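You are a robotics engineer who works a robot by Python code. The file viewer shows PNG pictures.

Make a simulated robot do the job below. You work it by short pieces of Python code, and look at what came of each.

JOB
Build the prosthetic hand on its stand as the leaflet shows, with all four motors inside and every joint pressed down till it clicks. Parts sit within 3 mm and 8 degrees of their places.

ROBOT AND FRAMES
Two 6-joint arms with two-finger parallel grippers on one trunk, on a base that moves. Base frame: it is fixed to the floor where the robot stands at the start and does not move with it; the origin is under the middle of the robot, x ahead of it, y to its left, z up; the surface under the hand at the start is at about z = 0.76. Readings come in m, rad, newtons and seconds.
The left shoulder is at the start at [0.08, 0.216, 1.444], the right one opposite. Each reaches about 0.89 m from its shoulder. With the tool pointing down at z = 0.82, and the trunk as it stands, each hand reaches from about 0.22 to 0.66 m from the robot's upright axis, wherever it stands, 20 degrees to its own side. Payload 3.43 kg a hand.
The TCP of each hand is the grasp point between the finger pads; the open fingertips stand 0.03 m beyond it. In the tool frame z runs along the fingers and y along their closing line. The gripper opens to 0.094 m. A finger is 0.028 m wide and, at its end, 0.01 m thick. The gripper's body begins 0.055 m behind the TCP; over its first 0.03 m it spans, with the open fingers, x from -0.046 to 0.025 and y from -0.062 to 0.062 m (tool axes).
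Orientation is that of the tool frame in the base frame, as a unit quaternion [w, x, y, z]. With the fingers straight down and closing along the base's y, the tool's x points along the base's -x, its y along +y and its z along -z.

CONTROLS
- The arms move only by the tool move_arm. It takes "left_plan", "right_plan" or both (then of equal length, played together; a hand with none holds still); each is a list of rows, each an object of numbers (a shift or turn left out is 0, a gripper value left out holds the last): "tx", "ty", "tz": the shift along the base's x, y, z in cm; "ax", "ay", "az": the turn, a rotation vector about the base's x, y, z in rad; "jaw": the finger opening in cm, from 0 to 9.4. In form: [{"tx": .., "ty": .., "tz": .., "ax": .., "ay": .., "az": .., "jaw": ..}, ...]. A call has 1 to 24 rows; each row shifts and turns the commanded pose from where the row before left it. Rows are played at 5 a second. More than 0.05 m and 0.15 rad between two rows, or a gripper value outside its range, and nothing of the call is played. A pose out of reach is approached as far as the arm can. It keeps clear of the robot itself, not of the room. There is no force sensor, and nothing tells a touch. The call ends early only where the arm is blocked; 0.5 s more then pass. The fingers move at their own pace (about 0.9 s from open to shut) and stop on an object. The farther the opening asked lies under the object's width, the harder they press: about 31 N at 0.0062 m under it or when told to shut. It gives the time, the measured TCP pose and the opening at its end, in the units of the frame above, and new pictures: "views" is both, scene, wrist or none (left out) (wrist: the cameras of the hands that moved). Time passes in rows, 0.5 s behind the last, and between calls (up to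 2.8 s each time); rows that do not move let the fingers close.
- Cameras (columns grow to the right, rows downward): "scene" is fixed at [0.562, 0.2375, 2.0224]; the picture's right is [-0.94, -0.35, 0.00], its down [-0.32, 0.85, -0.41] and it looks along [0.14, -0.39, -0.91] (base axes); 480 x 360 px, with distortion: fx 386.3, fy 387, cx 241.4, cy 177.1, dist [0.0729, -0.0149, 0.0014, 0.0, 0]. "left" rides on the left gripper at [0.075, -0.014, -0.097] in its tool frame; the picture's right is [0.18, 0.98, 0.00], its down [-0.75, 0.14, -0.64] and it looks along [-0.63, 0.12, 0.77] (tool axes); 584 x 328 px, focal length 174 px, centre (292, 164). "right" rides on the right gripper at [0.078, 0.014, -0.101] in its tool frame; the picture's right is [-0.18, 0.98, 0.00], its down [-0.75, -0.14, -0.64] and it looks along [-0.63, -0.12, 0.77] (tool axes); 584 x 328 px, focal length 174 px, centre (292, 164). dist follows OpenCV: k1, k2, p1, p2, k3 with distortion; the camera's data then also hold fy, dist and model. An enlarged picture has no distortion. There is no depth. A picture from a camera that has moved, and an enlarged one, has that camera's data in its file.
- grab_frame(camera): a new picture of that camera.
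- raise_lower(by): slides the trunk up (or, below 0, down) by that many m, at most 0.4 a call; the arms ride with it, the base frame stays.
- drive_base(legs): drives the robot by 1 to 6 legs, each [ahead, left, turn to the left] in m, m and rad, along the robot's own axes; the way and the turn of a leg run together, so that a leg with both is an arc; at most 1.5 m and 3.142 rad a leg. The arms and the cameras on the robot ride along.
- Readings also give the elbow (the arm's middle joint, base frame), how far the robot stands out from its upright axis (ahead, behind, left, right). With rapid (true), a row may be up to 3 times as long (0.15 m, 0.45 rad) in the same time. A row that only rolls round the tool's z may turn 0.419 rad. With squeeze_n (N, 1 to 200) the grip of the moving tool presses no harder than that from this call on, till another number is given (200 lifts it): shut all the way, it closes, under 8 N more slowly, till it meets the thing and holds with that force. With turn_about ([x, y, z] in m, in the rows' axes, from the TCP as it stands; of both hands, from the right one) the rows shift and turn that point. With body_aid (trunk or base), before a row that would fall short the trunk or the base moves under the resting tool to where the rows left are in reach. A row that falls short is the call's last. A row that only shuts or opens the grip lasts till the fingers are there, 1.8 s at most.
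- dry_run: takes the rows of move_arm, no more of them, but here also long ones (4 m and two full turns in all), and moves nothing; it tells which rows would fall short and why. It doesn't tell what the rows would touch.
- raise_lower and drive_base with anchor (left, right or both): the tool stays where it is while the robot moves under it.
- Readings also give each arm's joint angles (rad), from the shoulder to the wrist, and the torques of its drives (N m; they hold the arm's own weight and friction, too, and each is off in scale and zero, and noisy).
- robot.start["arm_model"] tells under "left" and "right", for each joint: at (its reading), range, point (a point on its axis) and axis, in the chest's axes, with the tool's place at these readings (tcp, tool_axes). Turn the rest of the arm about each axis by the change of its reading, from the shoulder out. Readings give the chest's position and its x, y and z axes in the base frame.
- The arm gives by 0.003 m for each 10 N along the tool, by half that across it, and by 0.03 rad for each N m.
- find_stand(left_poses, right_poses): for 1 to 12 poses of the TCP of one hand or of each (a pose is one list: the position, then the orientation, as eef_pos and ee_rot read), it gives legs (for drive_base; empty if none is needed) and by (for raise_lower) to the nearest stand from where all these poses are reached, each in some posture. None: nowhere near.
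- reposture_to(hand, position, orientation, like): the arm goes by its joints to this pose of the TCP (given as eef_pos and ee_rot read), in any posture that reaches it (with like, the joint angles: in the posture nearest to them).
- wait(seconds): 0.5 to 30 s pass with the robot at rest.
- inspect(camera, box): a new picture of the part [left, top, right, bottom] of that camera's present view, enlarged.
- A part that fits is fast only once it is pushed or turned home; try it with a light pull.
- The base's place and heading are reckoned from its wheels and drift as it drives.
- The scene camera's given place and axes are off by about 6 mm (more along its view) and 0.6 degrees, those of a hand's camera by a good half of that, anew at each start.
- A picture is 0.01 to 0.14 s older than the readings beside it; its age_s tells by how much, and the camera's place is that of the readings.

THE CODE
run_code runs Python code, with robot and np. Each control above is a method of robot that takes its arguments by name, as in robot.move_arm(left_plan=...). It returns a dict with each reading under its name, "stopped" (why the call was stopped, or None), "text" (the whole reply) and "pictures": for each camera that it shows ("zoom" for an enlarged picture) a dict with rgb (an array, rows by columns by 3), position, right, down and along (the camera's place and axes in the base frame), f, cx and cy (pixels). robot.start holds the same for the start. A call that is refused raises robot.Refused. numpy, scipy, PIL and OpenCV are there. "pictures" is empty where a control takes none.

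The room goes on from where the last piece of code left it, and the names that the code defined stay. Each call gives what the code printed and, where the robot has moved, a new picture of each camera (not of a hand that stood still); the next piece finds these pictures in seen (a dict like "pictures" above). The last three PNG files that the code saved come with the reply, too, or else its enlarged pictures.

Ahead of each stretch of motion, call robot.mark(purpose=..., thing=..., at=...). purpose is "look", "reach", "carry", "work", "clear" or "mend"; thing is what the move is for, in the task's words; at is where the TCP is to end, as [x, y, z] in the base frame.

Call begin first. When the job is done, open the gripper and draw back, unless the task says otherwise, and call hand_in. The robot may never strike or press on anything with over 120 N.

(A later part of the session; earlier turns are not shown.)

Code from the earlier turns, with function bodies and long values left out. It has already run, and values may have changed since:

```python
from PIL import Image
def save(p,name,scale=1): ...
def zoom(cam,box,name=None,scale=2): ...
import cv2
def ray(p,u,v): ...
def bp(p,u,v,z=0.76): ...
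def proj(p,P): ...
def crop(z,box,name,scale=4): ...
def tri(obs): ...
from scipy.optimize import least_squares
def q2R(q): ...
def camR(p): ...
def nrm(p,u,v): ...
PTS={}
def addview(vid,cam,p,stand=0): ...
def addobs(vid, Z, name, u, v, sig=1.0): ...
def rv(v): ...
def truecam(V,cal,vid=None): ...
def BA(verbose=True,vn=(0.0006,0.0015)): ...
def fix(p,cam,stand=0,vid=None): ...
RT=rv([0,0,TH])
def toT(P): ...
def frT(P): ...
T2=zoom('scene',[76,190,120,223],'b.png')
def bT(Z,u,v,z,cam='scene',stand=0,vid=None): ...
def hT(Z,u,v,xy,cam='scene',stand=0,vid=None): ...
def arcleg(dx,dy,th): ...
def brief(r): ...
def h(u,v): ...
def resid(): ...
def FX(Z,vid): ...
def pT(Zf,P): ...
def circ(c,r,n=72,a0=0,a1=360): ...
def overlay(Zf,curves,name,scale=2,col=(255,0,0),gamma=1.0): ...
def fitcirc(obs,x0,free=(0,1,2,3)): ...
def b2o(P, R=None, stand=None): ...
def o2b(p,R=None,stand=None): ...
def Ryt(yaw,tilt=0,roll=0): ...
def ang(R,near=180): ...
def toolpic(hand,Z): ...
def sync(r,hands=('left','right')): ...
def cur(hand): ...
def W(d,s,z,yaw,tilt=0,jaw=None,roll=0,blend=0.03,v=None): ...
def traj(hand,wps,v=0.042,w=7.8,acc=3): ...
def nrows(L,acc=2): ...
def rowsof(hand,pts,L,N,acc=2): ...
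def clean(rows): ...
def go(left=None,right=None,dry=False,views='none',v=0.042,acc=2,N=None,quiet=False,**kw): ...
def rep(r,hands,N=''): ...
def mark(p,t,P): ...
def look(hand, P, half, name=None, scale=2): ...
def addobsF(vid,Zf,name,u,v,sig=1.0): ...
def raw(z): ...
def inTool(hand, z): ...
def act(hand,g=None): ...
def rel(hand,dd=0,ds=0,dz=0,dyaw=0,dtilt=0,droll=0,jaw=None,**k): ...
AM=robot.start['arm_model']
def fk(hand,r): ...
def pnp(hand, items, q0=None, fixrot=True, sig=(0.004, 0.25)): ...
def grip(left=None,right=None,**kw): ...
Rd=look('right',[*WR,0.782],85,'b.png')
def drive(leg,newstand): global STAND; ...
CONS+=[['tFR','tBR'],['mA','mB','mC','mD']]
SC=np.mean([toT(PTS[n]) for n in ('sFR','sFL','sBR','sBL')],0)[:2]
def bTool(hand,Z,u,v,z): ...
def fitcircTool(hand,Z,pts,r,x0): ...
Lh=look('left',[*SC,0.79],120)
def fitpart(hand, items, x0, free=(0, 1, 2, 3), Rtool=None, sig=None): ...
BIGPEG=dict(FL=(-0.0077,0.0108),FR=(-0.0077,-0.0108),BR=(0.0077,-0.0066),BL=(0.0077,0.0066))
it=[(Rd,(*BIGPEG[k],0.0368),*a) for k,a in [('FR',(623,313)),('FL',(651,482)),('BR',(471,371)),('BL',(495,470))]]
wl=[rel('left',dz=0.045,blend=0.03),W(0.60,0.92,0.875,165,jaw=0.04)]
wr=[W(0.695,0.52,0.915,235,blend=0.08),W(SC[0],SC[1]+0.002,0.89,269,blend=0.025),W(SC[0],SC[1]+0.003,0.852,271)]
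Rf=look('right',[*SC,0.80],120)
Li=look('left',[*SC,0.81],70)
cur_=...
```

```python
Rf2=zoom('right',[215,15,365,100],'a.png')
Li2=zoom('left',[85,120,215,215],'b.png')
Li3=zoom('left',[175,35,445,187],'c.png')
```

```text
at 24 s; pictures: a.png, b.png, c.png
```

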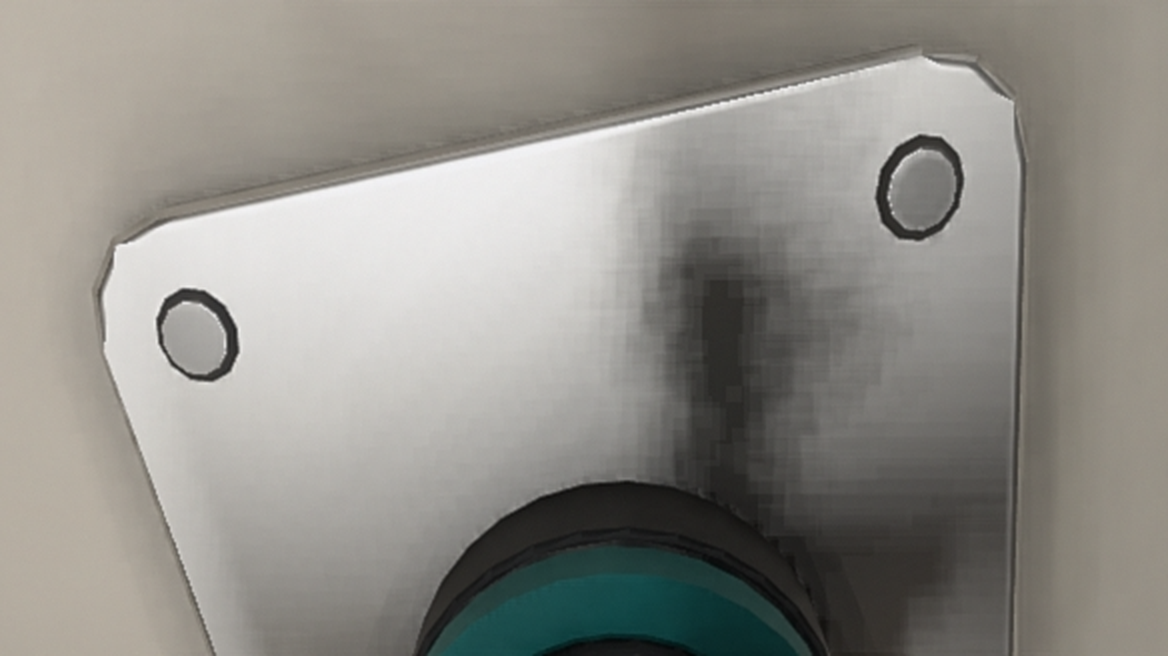

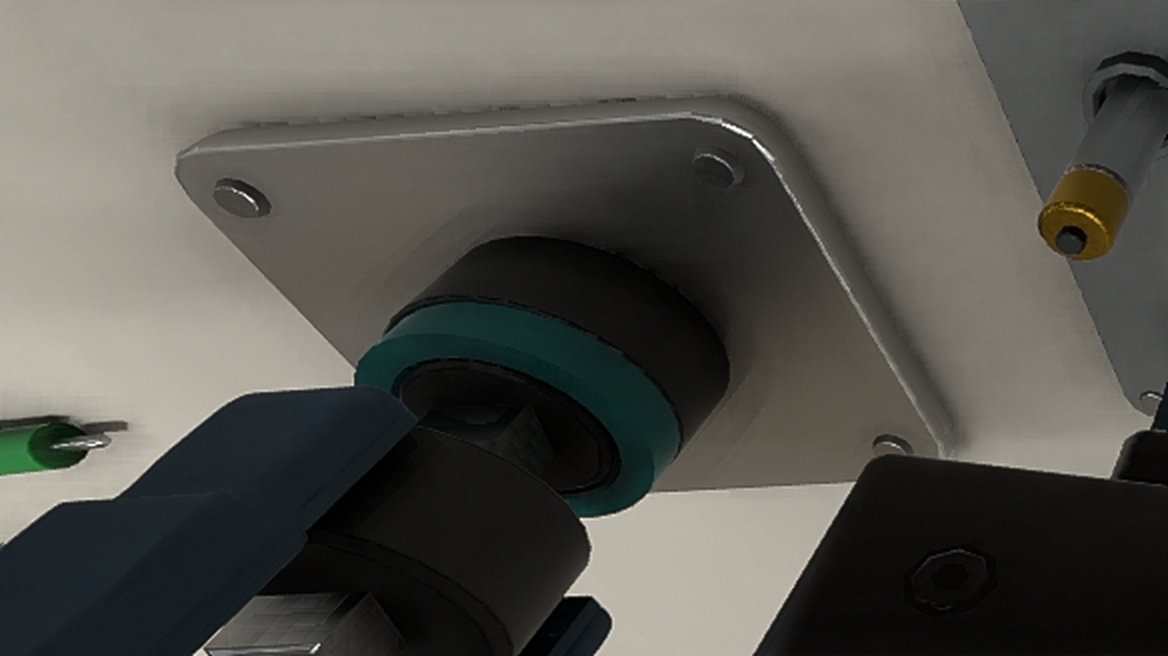

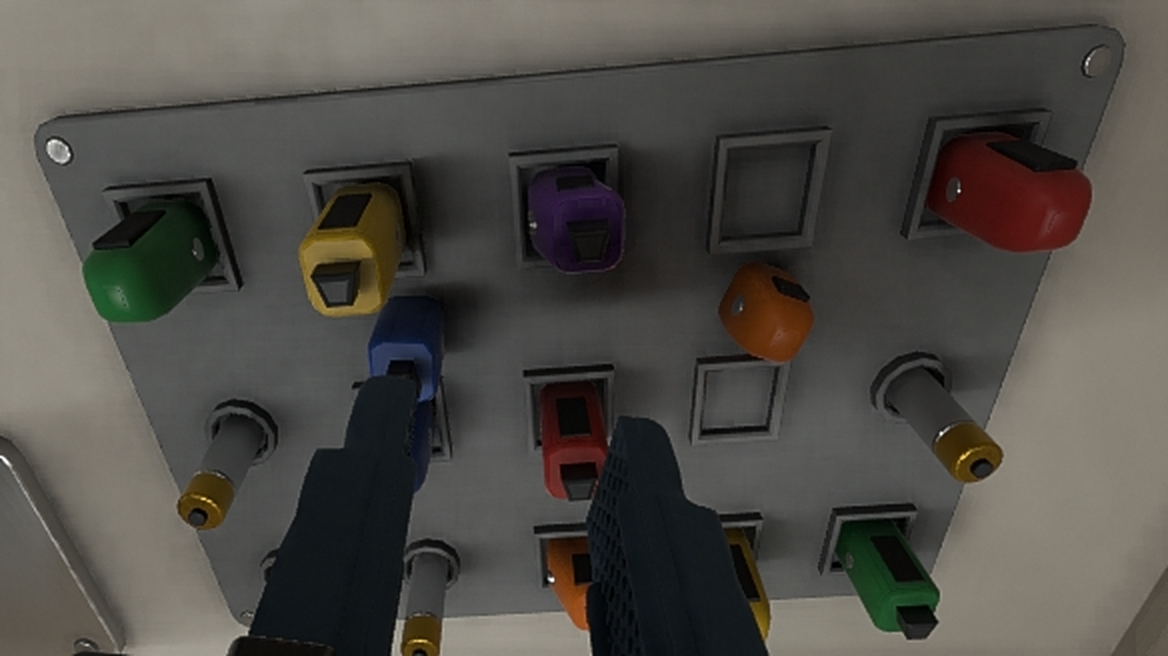

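```python
addview('RD','right',Rf['raw'],2);addview('LD','left',Li['raw'],2)
addobs('RD',Rf2,'sBR',194,338,1.2);addobs('RD',Rf2,'sFR',921,190,1.2);addobs('RD',Rf,'tBR',562,637,0.8);addobs('RD',Rf,'tFR',1108,575,0.8)
addobs('LD',Li2,'sFR',238,201);addobs('LD',Li2,'sFL',714,171);addobs('LD',Li2,'mC',1070,241)
for n,a in [('tFR',(58,152)),('tFL',(1098,62)),('mD',(983,468)),('vRt',(954,189)),('vOt',(739,305))]: addobs('LD',Li3,n,*a,0.7)
addobs('S',T2,'tFL',118,636)
for n,a,b in [('kFR',(643,444),(264,533)),('kFL',(662,567),(404,524)),('kBR',(535,490),(360,593)),('kBL',(553,559),(453,588))]:
    addobs('RD',Rf,n,*a,1.0);addobs('LD',Li,n,*b,2)
CONS+=[['tFR','tFL'],['kFR','kFL','kBR','kBL']]
sdP=BA(vn=(0.0012,0.002))
SC=np.mean([toT(PTS[n]) for n in ('sFR','sFL','sBR','sBL')],0)[:2]
K=np.array([toT(PTS[n]) for n in ('kFR','kFL','kBR','kBL')]);Pg=np.array([toT(PTS[n]) for n in ('pFR','pFL','pBR','pBL')]);print(K,K.mean(0),Pg.mean(0),SC)
print(pnp('right',[(Rf2,toT(PTS['sBR']),194,338),(Rf2,toT(PTS['sFR']),921,190),(Rf,toT(PTS['tBR']),562,637),(Rf,toT(PTS['tFR']),1108,575)]),cur('right'))
```

```text
cost 37.93984483482123 bad [('LA', 'pBR', [-3.0, -1.8])] fing 0.6
scene [ 1.2  3.9  1.5 -0.6  7.8  5.2] +- [3.  3.3 2.6 2.5 2.2 2.4]
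left [-1.  -2.6 -9.6 -0.  -0.7  1. ] +- [0.4 0.6 0.8 2.1 1.7 1.7]
right [-0.2  0.2  3.7 -3.5 -5.2 -6. ] +- [0.4 0.6 0.8 2.8 2.2 1.8]
fing [-0.2 -0. ] +- [0.2 0.7]
('v', 'R0') [ 0.6  0.1  0.   0.  -0.5  0.5] +- 
('v', 'L0') [-0.5 -0.2 -0.1  0.   0.1 -1. ] +- 
('v', 'LA') [-0.2  0.1 -0.4  0.3  0.5 -1.6] +- 
('v', 'RA') [-0.   0.1 -0.4  0.3  0.5  0.2] +- 
('v', 'RB') [ 0.5 -0.2  0.   0.3  0.1  0.9] +- 
('v', 'LB') [-0.3 -0.   1.1  0.3 -1.4  0.1] +- 
('v', 'LC') [ 0.   0.9 -0.3 -0.4  0.4  1.6] +- 
('v', 'RC') [-0.4  0.5  0.5  0.  -0.  -0.8] +- 
('v', 'RD') [-0.  -2.3  0.2 -0.8 -0.8 -0.8] +- 
('v', 'LD') [ 0.4  0.4 -0.5  0.5  0.2  0.7] +- 
('b', 1) [ 3.8 -3.  20. ] +- 
('b', 2) [10.6 -2.5 22.5] +- 
[[0.6773 0.6772 0.8548]
 [0.6772 0.6994 0.8549]
 [0.6928 0.6816 0.855 ]
 [0.693  0.695  0.8549]] [0.6851 0.6883 0.8549] [0.6837 0.6864 0.8083] [0.6839 0.6867]
(array([  0.685 ,   0.6891,   0.8523, 270.6996,   0.2418,  -0.0312]), np.float64(0.8)) [  0.6851   0.6898   0.852  270.9955   0.       0.       0.    ]
at 24 s; pictures: none, as the robot has not moved
```

```python
mark('carry','wrist piece',[*SC,0.83])
r=go(None,[rel('right',-0.0013,-0.0017,-0.005,blend=0.002),rel('right',-0.0013,-0.0017,-0.014)],v=0.008,acc=1)
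Lj=look('left',[*SC,0.81],70,'a.png')
```

```text
right 3 t 25.6 at [0.6837 0.6872 0.8377] [270.7   0.4  -0.1] err mm [-0.1 -0.9 -0.3] open 0.051 chest z 1.443 
   q [-0.635, 0.635, 0.0, 0.628, 0.007, -1.262, -0.939] tq [0.85, 17.25, -0.36, 6.98, -0.43, 0.12, 0.06]
at 26 s; pictures: scene, right, a.png
```

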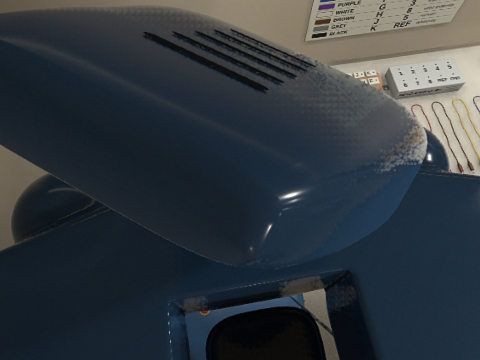

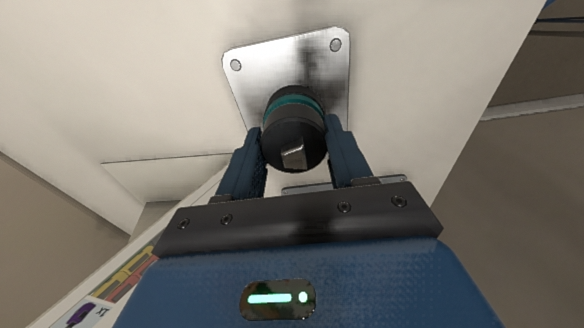

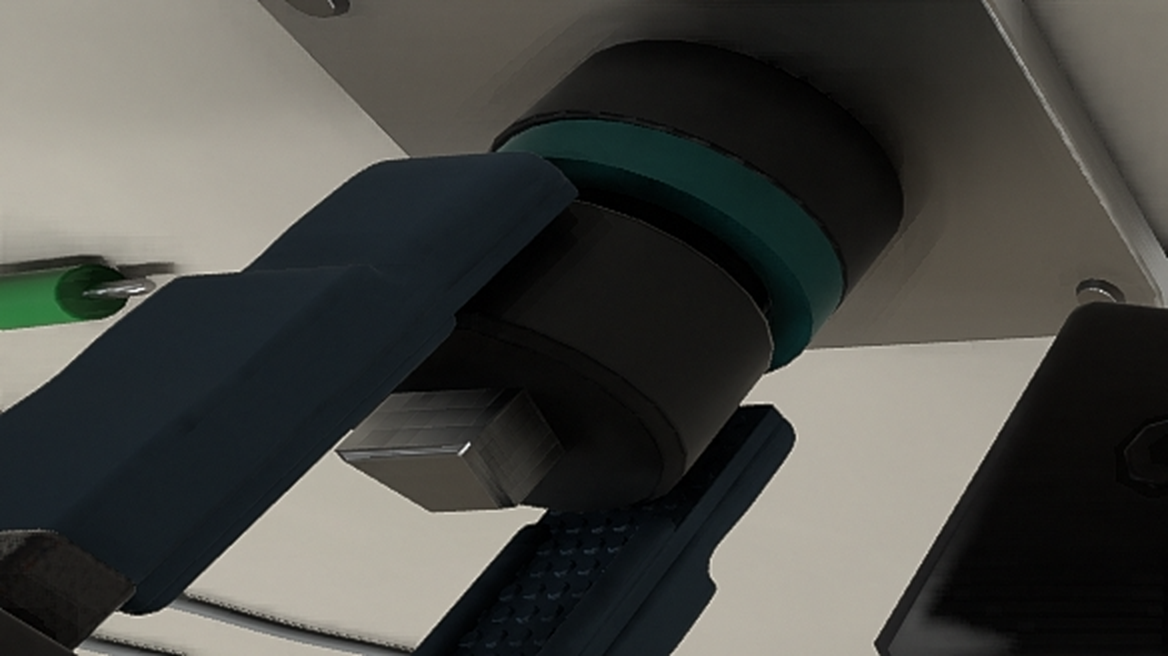

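```python
mark('work','wrist piece',[*SC,0.83])
r=go(None,[rel('right',dz=-0.012)],v=0.008,acc=1)
Lk=look('left',[*SC,0.81],70,'a.png')
```

```text
right 3 t 26.4 at [0.6822 0.6878 0.8315] [270.7   0.5   0. ] err mm [-1.6 -0.3  5.5] open 0.051 chest z 1.4438 
   q [-0.635, 0.67, 0.0, 0.538, 0.007, -1.206, -0.939] tq [1.35, 11.68, -0.4, 4.19, -0.46, 0.31, -0.01]
at 26 s; pictures: scene, right, a.png
```

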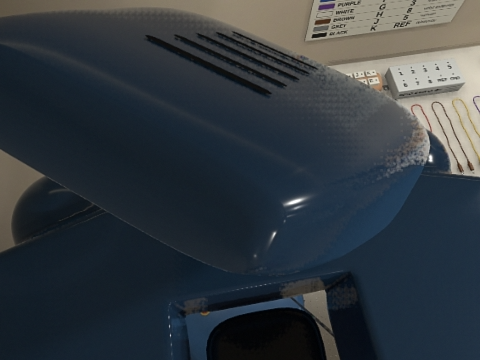

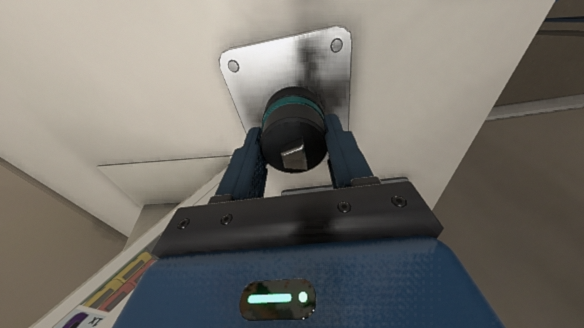

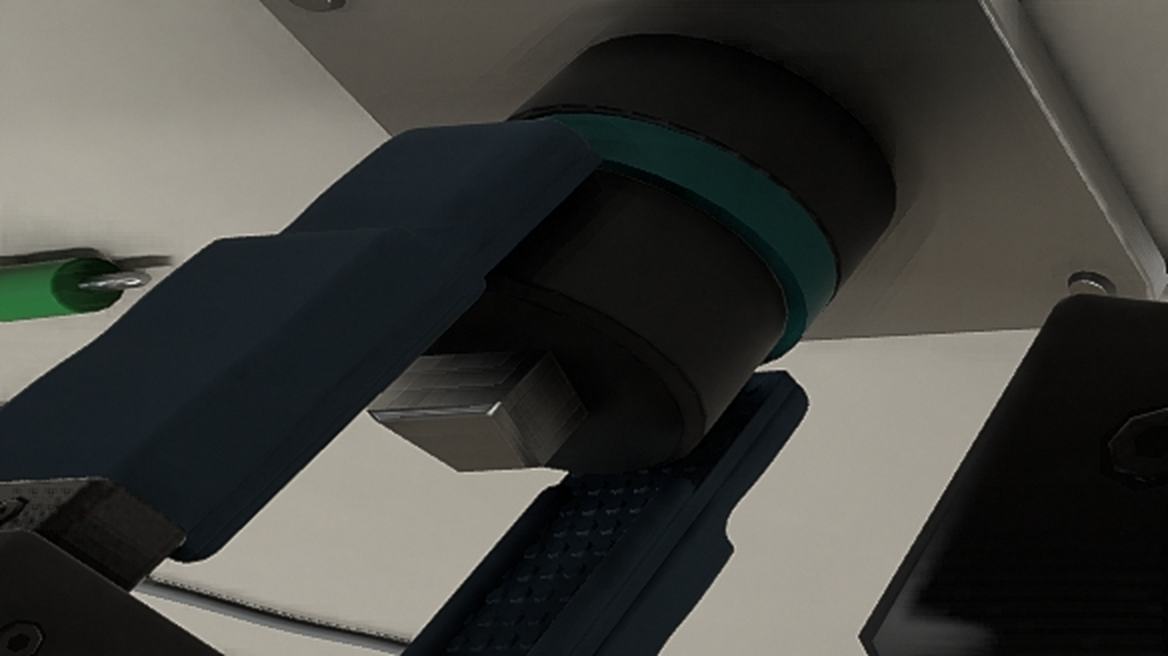

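```python
r=go(None,[rel('right',dz=-0.006)],v=0.008,acc=1)
Ll=look('left',[*SC,0.81],70,'a.png')
```

```text
right 2 t 27.0 at [0.6823 0.6879 0.831 ] [270.7   0.5   0. ] err mm [-1.5 -0.2 11. ] open 0.051 chest z 1.4426 
   q [-0.635, 0.696, 0.0, 0.483, 0.009, -1.18, -0.941] tq [1.21, 7.72, -0.36, 1.84, -0.65, 1.87, 0.07]
at 27 s; pictures: scene, a.png
```

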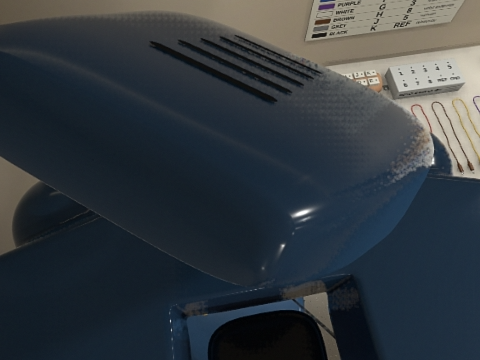

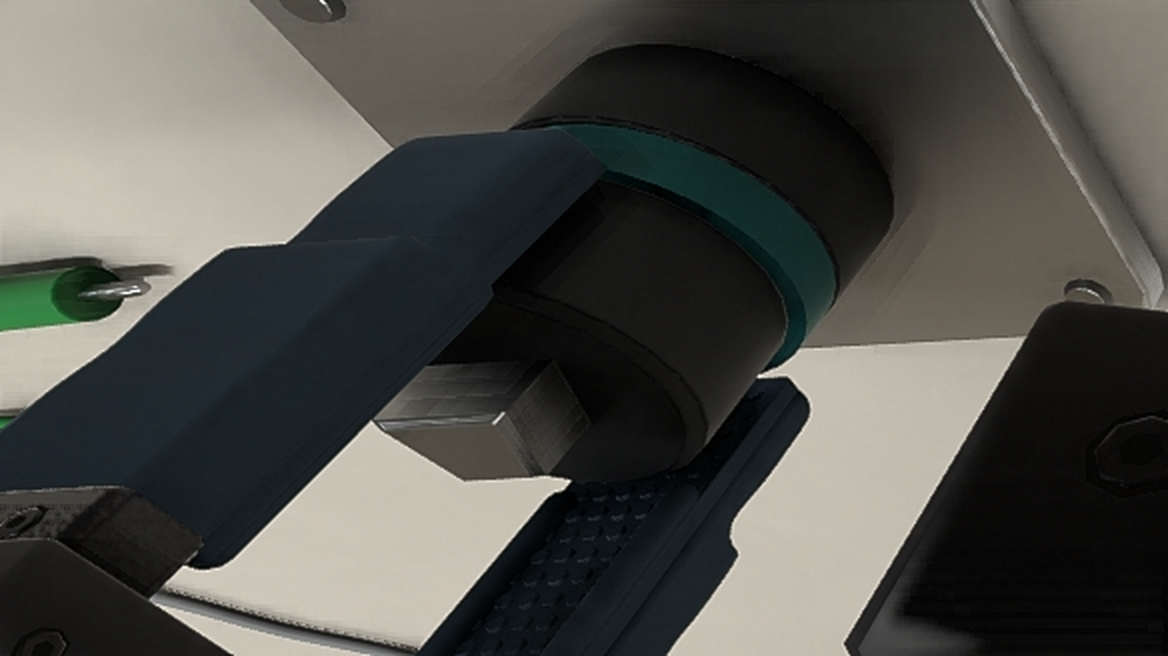

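```python
Lm=zoom('left',[80,130,240,230],'a.png')
r=go(None,[rel('right',dz=0.0150)],v=0.008,acc=1)
Ln=zoom('left',[80,130,240,230],'b.png')
```

```text
right 3 t 27.9 at [0.6822 0.6878 0.831 ] [270.7   0.5  -0.1] err mm [-1.6 -0.3 -4. ] open 0.051 chest z 1.4425 
   q [-0.635, 0.639, 0.0, 0.602, 0.009, -1.237, -0.939] tq [3.19, 18.79, -0.37, 7.2, -1.19, -0.42, -0.03]
at 28 s; pictures: scene, left, a.png, b.png
```

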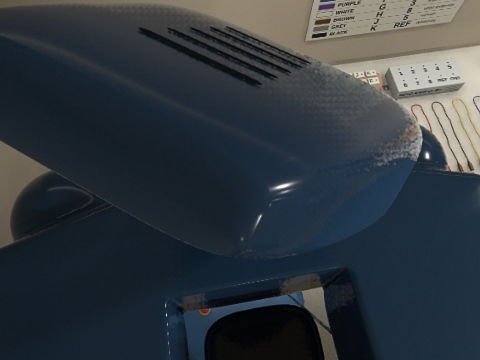

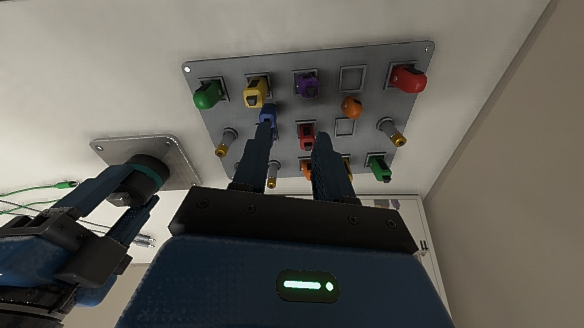

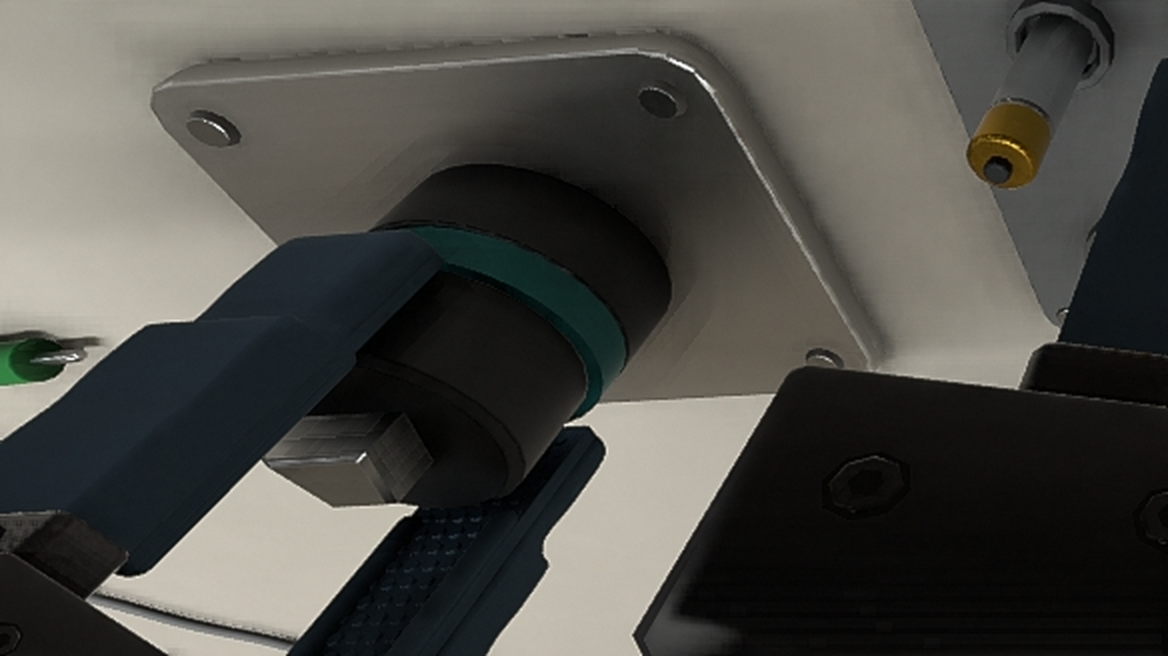

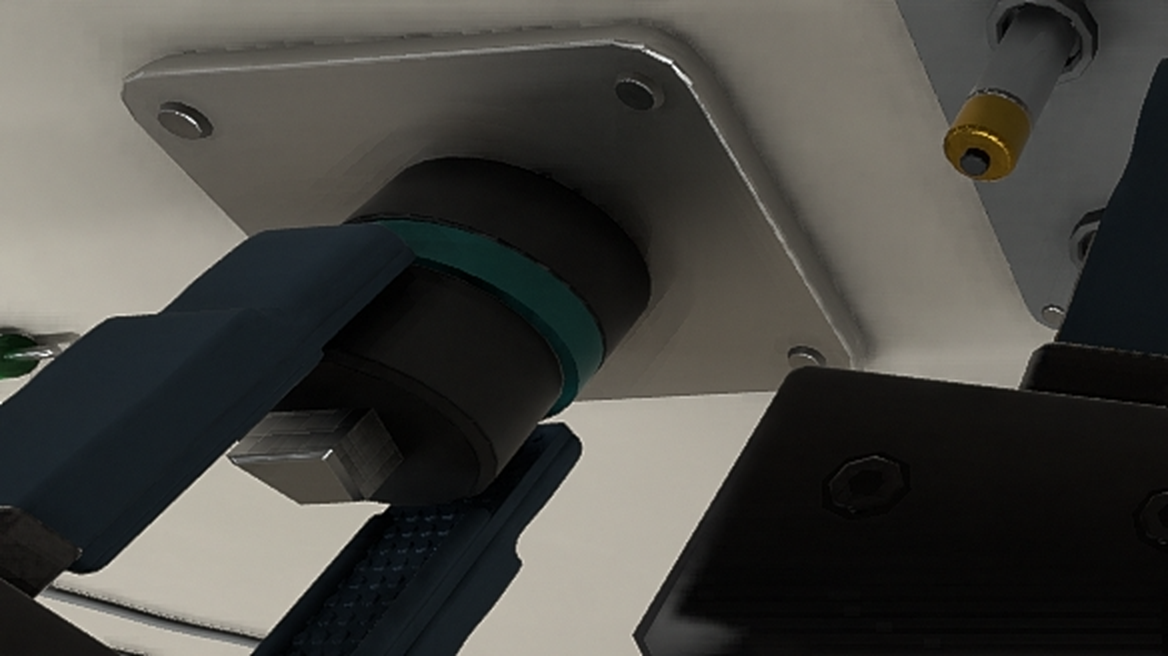

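```python
def PT(n): return toT(PTS[n])
def camfrom(hand,items,q0=None,sig=(0.004,0.3)):
    q,e=pnp(hand,items,q0,sig=sig); return q,e
def worldpic(hand,Z,q):
    Zt=inTool(hand,Z);R=RT@Ryt(*q[3:6]); return dict(Z,position=frT(q[:3])+R@Zt['position'],right=R@Zt['right'],down=R@Zt['down'],along=R@Zt['along'])
def onvert(Zw,u,v,xy):
    o,d=ray(Zw,*h(u,v));o=toT(o);d=toT(d);t=np.dot(np.array(xy)-o[:2],d[:2])/np.dot(d[:2],d[:2]); return o+t*d
for Z,pk,cs in ((Lm,[(208,131),(657,103),(996,171)],[(365,455),(333,506),(396,503)]),(Ln,[(180,123),(634,95),(974,162)],[(332,451),(300,504),(364,501)])):
    q,e=camfrom('left',[(Z,PT(n),*a) for n,a in zip(('sFR','sFL','mC'),pk)]);Zw_=worldpic('left',Z,q)
    print(q,e,[onvert(Zw_,*c,PT(n)[:2]) for c,n in zip(cs,('pFL','pBR','pBL'))])
r=go(None,[rel('right',dz=0.004)],v=0.008,acc=1)
Lo=zoom('left',[80,130,240,230],'a.png')
```

```text
[  0.5982   0.9177   0.8739 165.0365  -0.0436   0.011 ] 0.6 [array([0.6768, 0.6973, 0.8333]), array([0.6914, 0.6801, 0.8337]), array([0.6918, 0.6932, 0.8334])]
[  0.6011   0.9203   0.8729 165.1033  -0.0437  -0.0578] 0.7 [array([0.6764, 0.697 , 0.8337]), array([0.6911, 0.6799, 0.8343]), array([0.6915, 0.693 , 0.8341])]
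right 2 t 28.7 at [0.6833 0.6883 0.8378] [270.6   0.5  -0.2] err mm [-0.5  0.2 -1.2] open 0.051 chest z 1.4425 
   q [-0.635, 0.634, 0.0, 0.637, 0.01, -1.265, -0.941] tq [2.08, 17.04, -0.48, 7.31, -0.86, 0.05, -0.03]
at 29 s; pictures: scene, right, a.png
```

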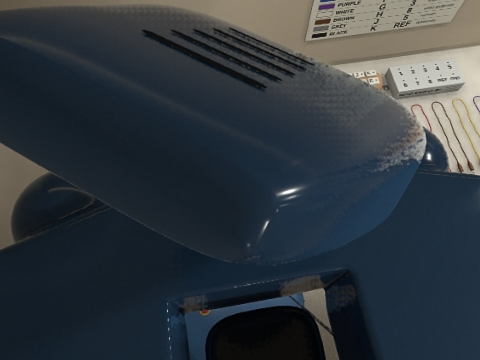

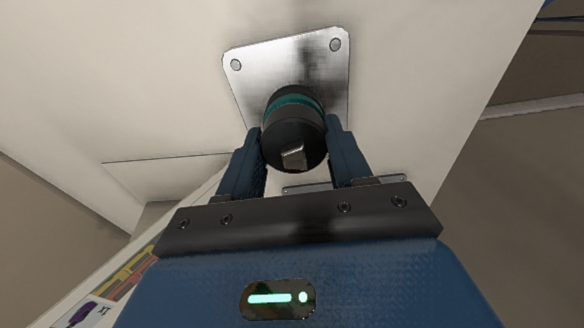

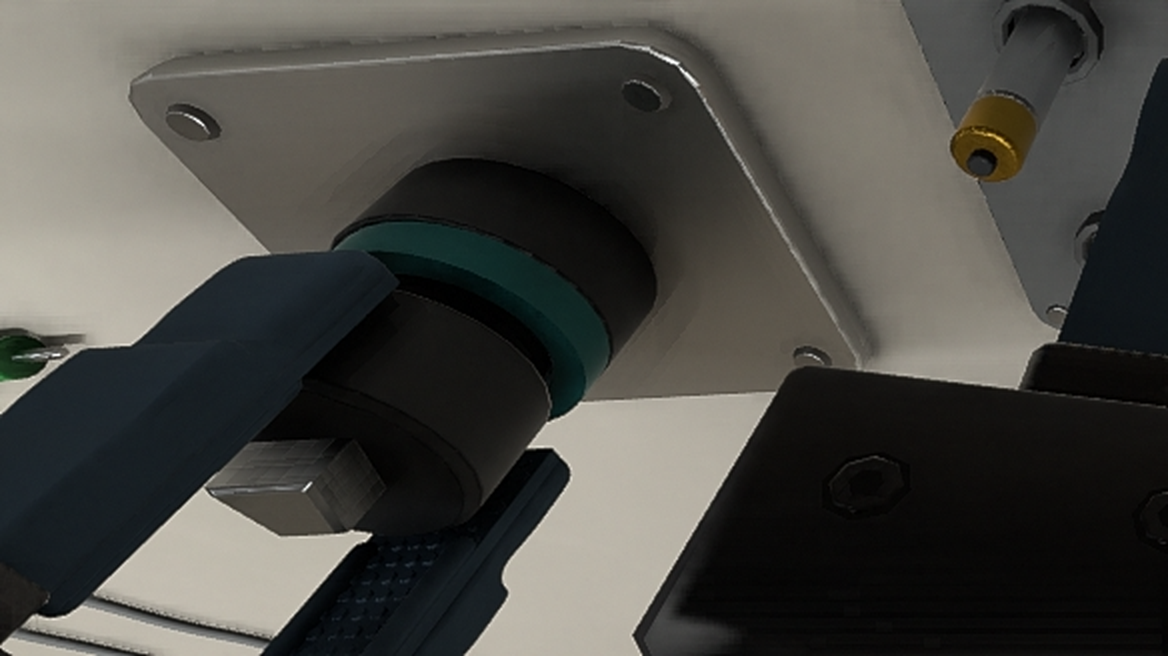

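```python
def jac(hand,r,off=0.035):
    m=AM[hand];q=np.array(r[hand+'_joint angles'])-np.array(m['at']);R=np.eye(3);t=np.zeros(3);ax=[];pt=[]
    for i in range(7):
        a=np.array(m['axis'][i]);o=np.array(m['point'][i])
        ax.append(R@a);pt.append(R@o+t)
        if np.linalg.norm(a)>.5:
            Q=rv(a/np.linalg.norm(a)*q[i]); t=t+R@(o-Q@o);R=R@Q
    p=R@(np.array(m['tcp'])+np.array(m['tool_axes'][2])*off)+t
    return np.array([np.cross(a,p-o) for a,o in zip(ax,pt)])
def force(hand,r,r0):
    J=jac(hand,r);dt=np.array(r[hand+'_joint torques'])-np.array(r0[hand+'_joint torques']);w=1/np.array([.5,.6,1e3,.4,.15,.15,1e3])
    return np.linalg.lstsq(J*w[:,None],-dt*w,rcond=None)[0]   # force on the part, chest axes (about d,s,z)
r0R={'right_joint torques':[0.0,16.8,-0.4,6.8,-0.12,-0.1,0.05]}
print(force('right',r,r0R))
def gray(Z): return cv2.cvtColor(np.asarray(Z['rgb']).astype('uint8'),cv2.COLOR_RGB2GRAY).astype('float32')
def track(Z0,Z1,uv,hw=14,sr=25):
    a=gray(Z0);b=gray(Z1);x,y=int(uv[0]//2),int(uv[1]//2)
    T=a[y-hw:y+hw+1,x-hw:x+hw+1];x0,y0=max(0,x-hw-sr),max(0,y-hw-sr);S=b[y0:y+hw+sr+1,x0:x+hw+sr+1]
    M=cv2.matchTemplate(S,T,cv2.TM_CCOEFF_NORMED);j,i=np.unravel_index(M.argmax(),M.shape)
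    sp=lambda m,c,p:0.5*(m-p)/(m-2*c+p)
    dx=sp(*M[j,i-1:i+2]) if 0<i<M.shape[1]-1 else 0;dy=sp(*M[j-1:j+2,i]) if 0<j<M.shape[0]-1 else 0
    return (uv[0]+2*(x0+i+dx+hw-x),uv[1]+2*(y0+j+dy+hw-y))
def wristz():
    Z=zoom('left',[80,130,240,230])
    pk=[track(Ln,Z,a) for a in [(180,123),(634,95),(974,162)]];cs=[track(Ln,Z,a,12) for a in [(332,451),(364,501)]]
    q,e=camfrom('left',[(Z,PT(n),*a) for n,a in zip(('sFR','sFL','mC'),pk)]);Zw_=worldpic('left',Z,q)
    return np.mean([onvert(Zw_,*c,PT(n)[:2])[2] for c,n in zip(cs,('pFL','pBL'))])-0.0368
print(wristz())
mark('mend','wrist piece',[*SC,0.83])
for dd,ds,dz in [(-0.0005,0.0007,-0.006),(0,0,-0.002),(-0.0002,-0.0001,-0.002),(-0.0002,-0.0002,-0.003),(-0.0004,-0.0003,-0.005),(-0.0004,-0.0003,-0.005)]:
    r=go(None,[rel('right',dd,ds,dz)],v=0.008,acc=1,quiet=True,N=1)
    print('cmd',cur('right')[:3],'read',o2b(np.array(r['right_eef_pos'])),'F',np.round(force('right',r,r0R),1),'bottom',round(wristz(),5))
```

```text
[-2.5449  2.4032 -0.2099]
0.8044347134013234
cmd [0.6833 0.6888 0.833 ] read [0.6824 0.6864 0.8341] F [-0.8  2.1  0.7] bottom 0.79932
cmd [0.6833 0.6888 0.831 ] read [0.6836 0.6871 0.8305] F [-0.4  2.4  0.6] bottom 0.79726
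cmd [0.6831 0.6887 0.829 ] read [0.6832 0.6875 0.8307] F [-2.4  2.9  6.9] bottom 0.79684
cmd [0.6829 0.6885 0.826 ] read [0.6832 0.6875 0.8306] F [-4.5  1.8 14.4] bottom 0.79675
cmd [0.6825 0.6882 0.821 ] read [0.6832 0.6875 0.8306] F [-6.4 -0.2 25.1] bottom 0.79671
cmd [0.6821 0.6879 0.816 ] read [0.6831 0.6873 0.8302] F [-9.2 -2.5 33.1] bottom 0.79668
at 32 s; pictures: scene, right, left, 138_zoom.png, 140_zoom.png, 142_zoom.png
```

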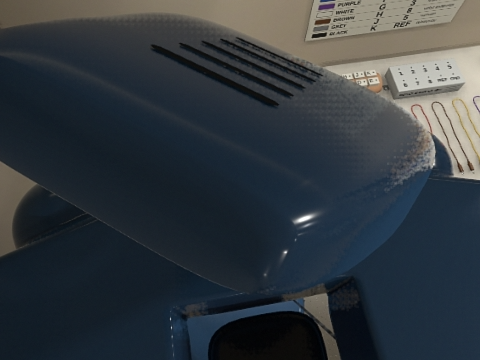

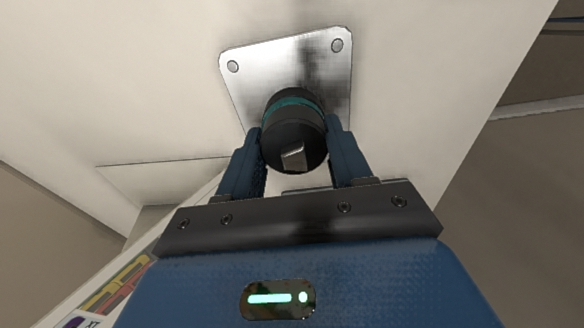

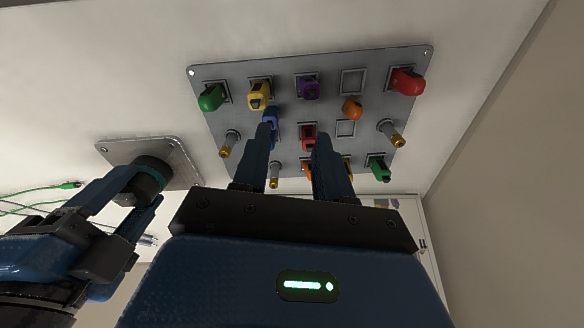

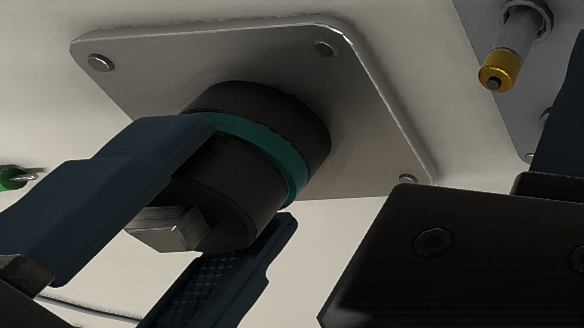

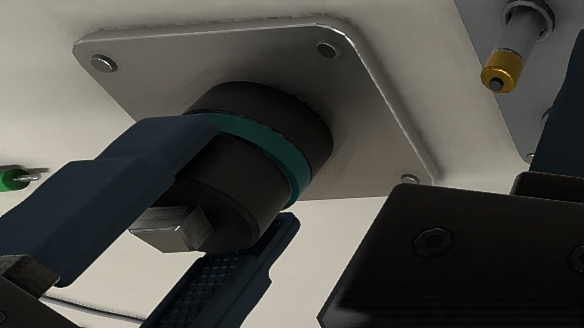

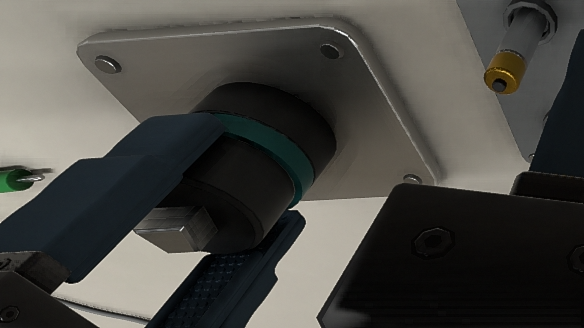

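```python
mark('work','wrist piece',[*SC,0.832])
def to(hand,d=None,s=None,z=None,**k):
    c=cur(hand); return rel(hand,0 if d is None else d-c[0],0 if s is None else s-c[1],0 if z is None else z-c[2],**k)
r=go(None,[to('right',0.6831,0.6892,0.832)],v=0.008,acc=1,quiet=True)
def status():
    F=force('right',r,r0R);zb=wristz()
    print('cmd',cur('right')[:3],'read',o2b(np.array(r['right_eef_pos'])),'F',np.round(F,1),'bottom',round(zb,5),r['right_joint torques']); return F,zb
F,zb=status()
for i in range(4):
    if F[2]<-6.5 or zb>0.7982: break
    r=go(None,[rel('right',np.clip(F[0]*1e-4,-3e-4,3e-4),np.clip(F[1]*1e-4,-3e-4,3e-4),0.0012)],quiet=True,N=1);F,zb=status()
Image.new('RGB',(8,8)).save('a.png')
```

```text
cmd [0.6831 0.6892 0.832 ] read [0.683  0.6872 0.8302] F [-2.   4.1 -3.4] bottom 0.79726 [2.26, 17.85, -0.4, 7.63, -1.17, -0.3, 0.09]
cmd [0.6829 0.6895 0.8332] read [0.6831 0.6873 0.8323] F [ 1.   3.7 -1.4] bottom 0.80041 [1.49, 15.48, -0.37, 6.14, -0.61, -0.82, 0.0]
at 33 s; pictures: scene, right, left, a.png
```

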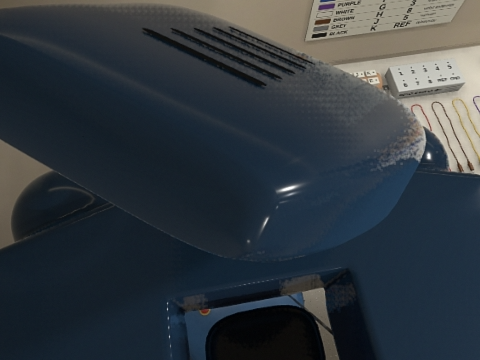

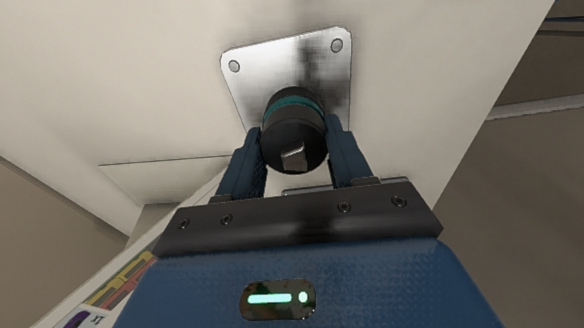

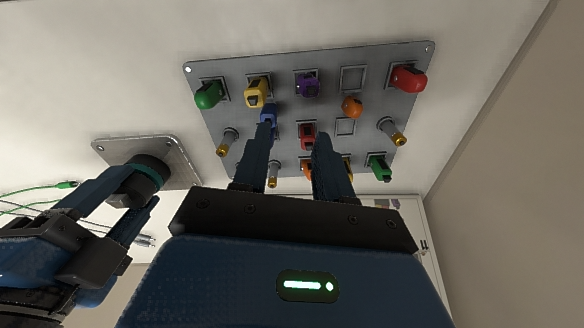

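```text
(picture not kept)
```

```python
mark('work','wrist piece',[*SC,0.83])
r=go(None,[to('right',0.6823,0.6885,0.8175)],v=0.006,acc=1,quiet=True);status()
r=go(None,[to('right',0.6831,0.6890,0.8280)],v=0.004,acc=1,quiet=True);status()
mark('work','ring',[*SC,0.826])
r=grip(right=0.0528)
r=go(None,[to('right',0.6825,0.6886,0.816)],v=0.006,acc=1,quiet=True);status()
Lo=look('left',[*SC,0.81],60);overlay(Lo,[],'a.png',gamma=0.6);
```

```text
cmd [0.6823 0.6885 0.8175] read [0.682  0.6872 0.8284] F [-4.9 -0.3 23.8] bottom 0.79678 [2.01, 7.1, -0.33, 1.38, -0.61, 0.89, -0.02]
cmd [0.6831 0.689  0.828 ] read [0.682  0.6872 0.8286] F [-1.7  1.4  3. ] bottom 0.79739 [1.45, 15.49, -0.39, 6.27, -0.54, 0.04, 0.01]
right opening 0.0596 t 36.2 None
cmd [0.6825 0.6886 0.816 ] read [0.6835 0.6867 0.8216] F [-3.4 -1.3 13. ] bottom 0.79672 [1.02, 13.36, -0.38, 3.73, -0.24, 0.81, 0.0]
at 37 s; pictures: scene, right, a.png
```

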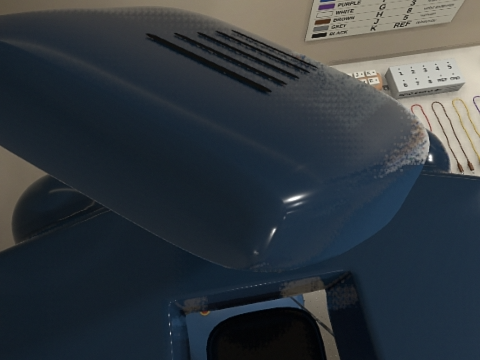

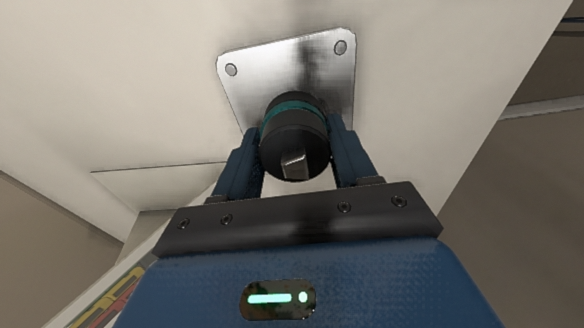

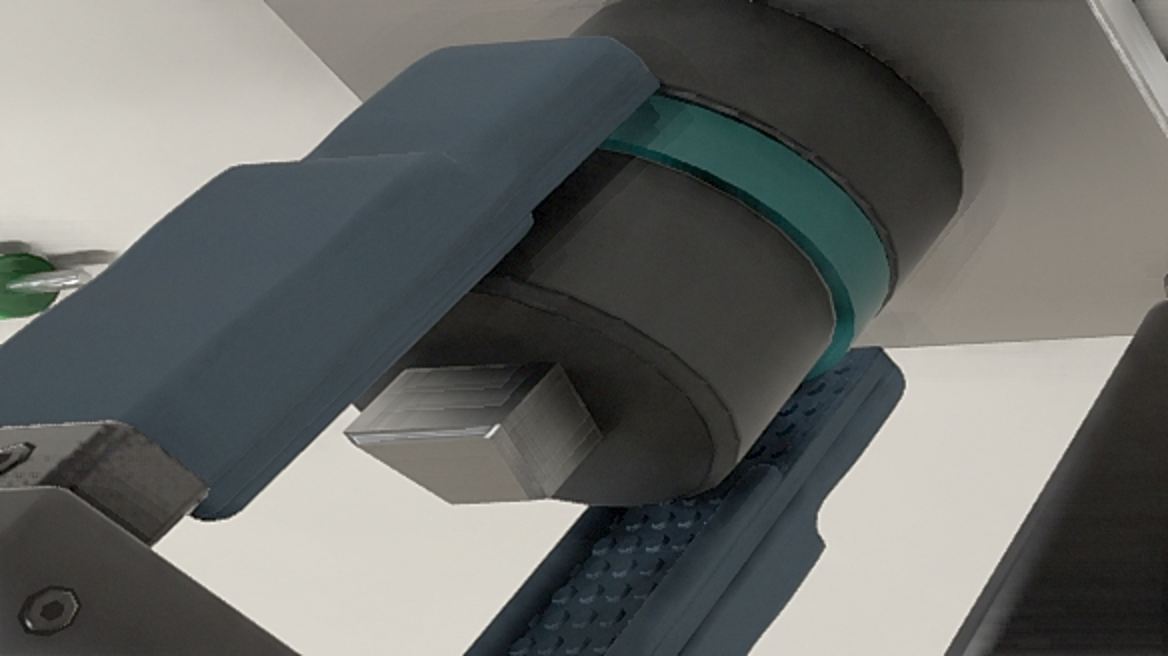

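```python
r=go(None,[rel('right',-0.0002,-0.0002,-0.004)],v=0.006,acc=1,quiet=True);status()
mark('clear','wrist piece',[*SC,0.88])
r=go(None,[to('right',0.6831,0.6888,0.8195)],v=0.004,acc=1,quiet=True);status()
r=grip(right=0.072)
H=np.array([PT(n) for n in ('h1','h2','h3','h4')]);PC=H.mean(0);pa=np.degrees(np.arctan2(*(H[0]-H[3])[1::-1]));print(PC,pa,np.linalg.norm(H[0]-H[3])/3)
mark('reach','palm',[*PC[:2],0.878])
wr=[to('right',z=0.895,blend=0.025),W(0.67,0.40,0.90,205,jaw=0.055,blend=0.06),W(PC[0],PC[1],0.878,180+pa,jaw=0.052)]
r=go(None,wr)
Rg=look('right',PC,130);Lp=zoom('left',[80,130,240,230],'b.png')
overlay(Rg,[circ(x,0.0075,24) for x in H],'a.png');print(wristz())
```

```text
cmd [0.6823 0.6884 0.812 ] read [0.6854 0.6876 0.8206] F [-2.6 -1.7 18.9] bottom 0.79667 [-0.42, 9.38, -0.35, 2.53, -0.29, 0.69, 0.12]
cmd [0.6831 0.6888 0.8195] read [0.6854 0.6877 0.8206] F [-2.   0.1  4.9] bottom 0.7967 [1.09, 16.06, -0.34, 5.34, -0.3, 0.31, 0.0]
right opening 0.0716 t 39.4 None
[0.6553 0.3029 0.8349] 9.074092820124413 0.022367630907828926
right 15 t 42.7 at [0.6589 0.2994 0.8796] [188.8   0.1  -0.2] err mm [ 3.6 -3.6  1.6] open 0.0532 chest z 1.4428 
   q [0.166, 0.143, 0.0, 1.527, 0.002, -1.669, -0.307] tq [-0.37, 10.04, -0.37, 6.98, -0.12, -0.04, 0.01]
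0.7944593832381439
at 43 s; pictures: scene, right, b.png, a.png
```

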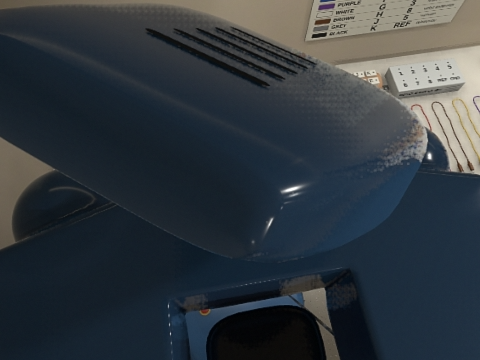

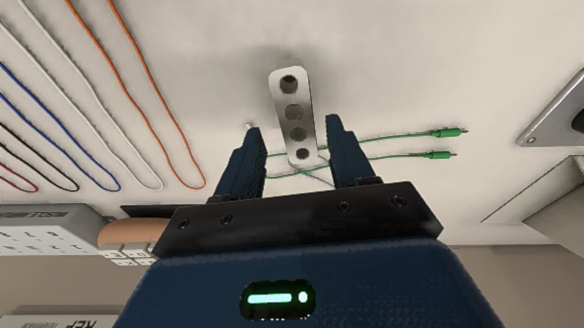

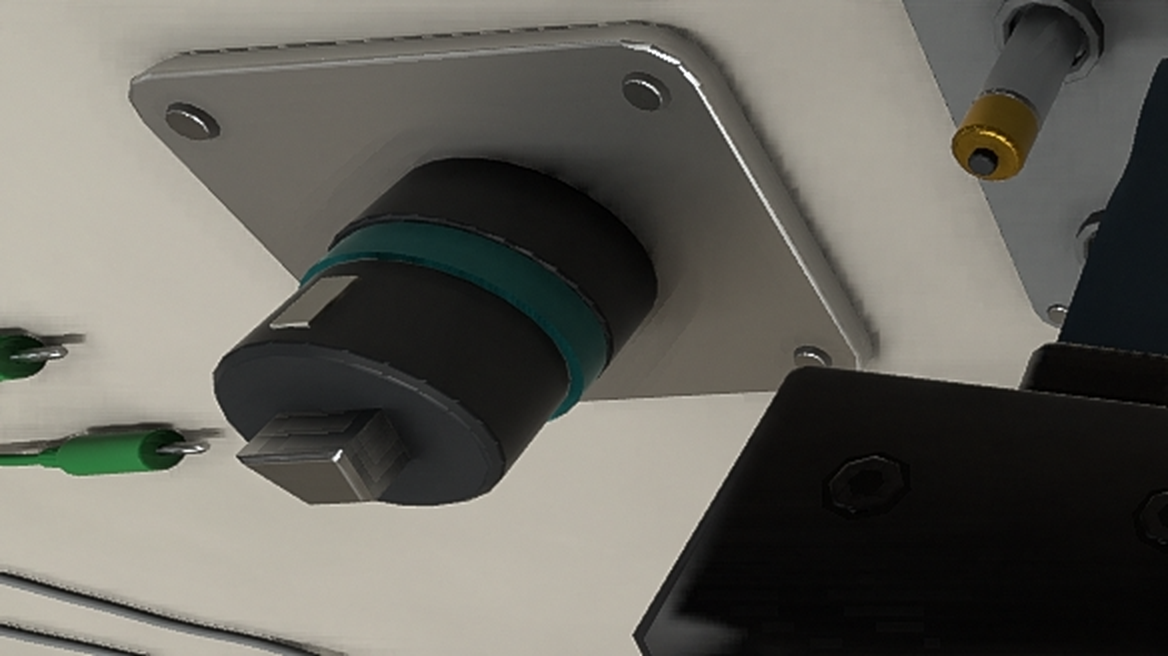

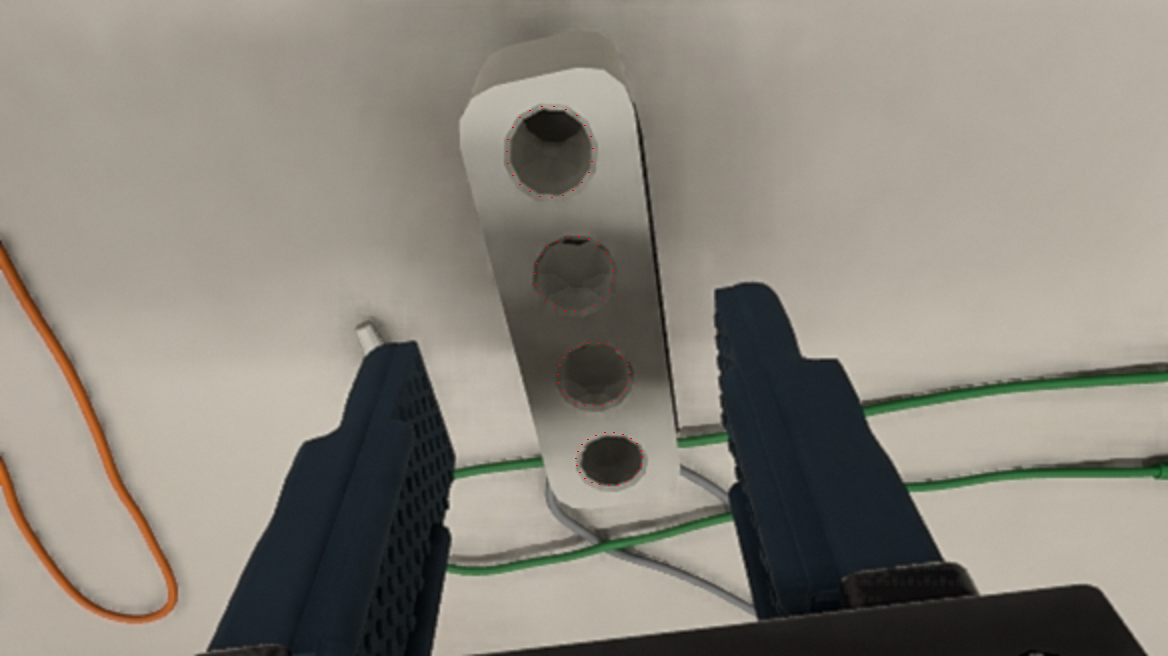

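```python
print(r['robot x, y, heading'],r['chest position'],r['chest axes'])
q,e=pnp('right',[(Rg,H[i],*a) for i,a in enumerate([(611,461),(595,377),(574,277),(551,151)])],act('right'));print(q,e,act('right'),cur('right'))
print(fk('right',r), act('left'),cur('left'))
```

```text
[0.579, 0.1189, -1.073] [0.5811, 0.1198, 1.4428] [[0.4741, -0.8805, -0.0002], [0.8805, 0.4741, 0.0002], [-0.0001, -0.0003, 1.0]]
[  0.6589   0.3005   0.8785 188.7611   0.1711  -0.1403] 0.7 [  0.6582   0.3008   0.8801 188.7833   0.1622  -0.1419] [  0.6553   0.3029   0.878  189.0741   0.       0.       0.052 ]
(array([ 0.4824, -0.2826, -0.5635]), array([[-0.99  , -0.1408,  0.0017],
       [-0.1408,  0.99  ,  0.0019],
       [-0.0019,  0.0016, -1.    ]])) [  0.6023   0.9172   0.8745 165.0453  -0.2693  -0.0697] [  0.6005   0.9197   0.875  164.9955   0.       0.       0.04  ]
at 43 s; pictures: none, as the robot has not moved
```

```python
mark('reach','palm',[*PC[:2],0.847])
r=go(None,[rel('right',-0.0032,0.0022,-0.0315,0.3,jaw=0.046)],v=0.025,quiet=True)
Rh=look('right',PC,130,'a.png')
rep(r,['right'])
```

```text
right  t 44.6 at [0.6541 0.3027 0.8474] [189.3   0.3   0.1] err mm [ 2.  -2.4  0.9] open 0.0459 chest z 1.4428 
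   q [0.159, 0.136, 0.0, 1.433, 0.0, -1.564, -0.311] tq [0.09, 8.98, -0.39, 7.35, -0.04, -0.17, 0.05]
at 45 s; pictures: scene, right, a.png
```

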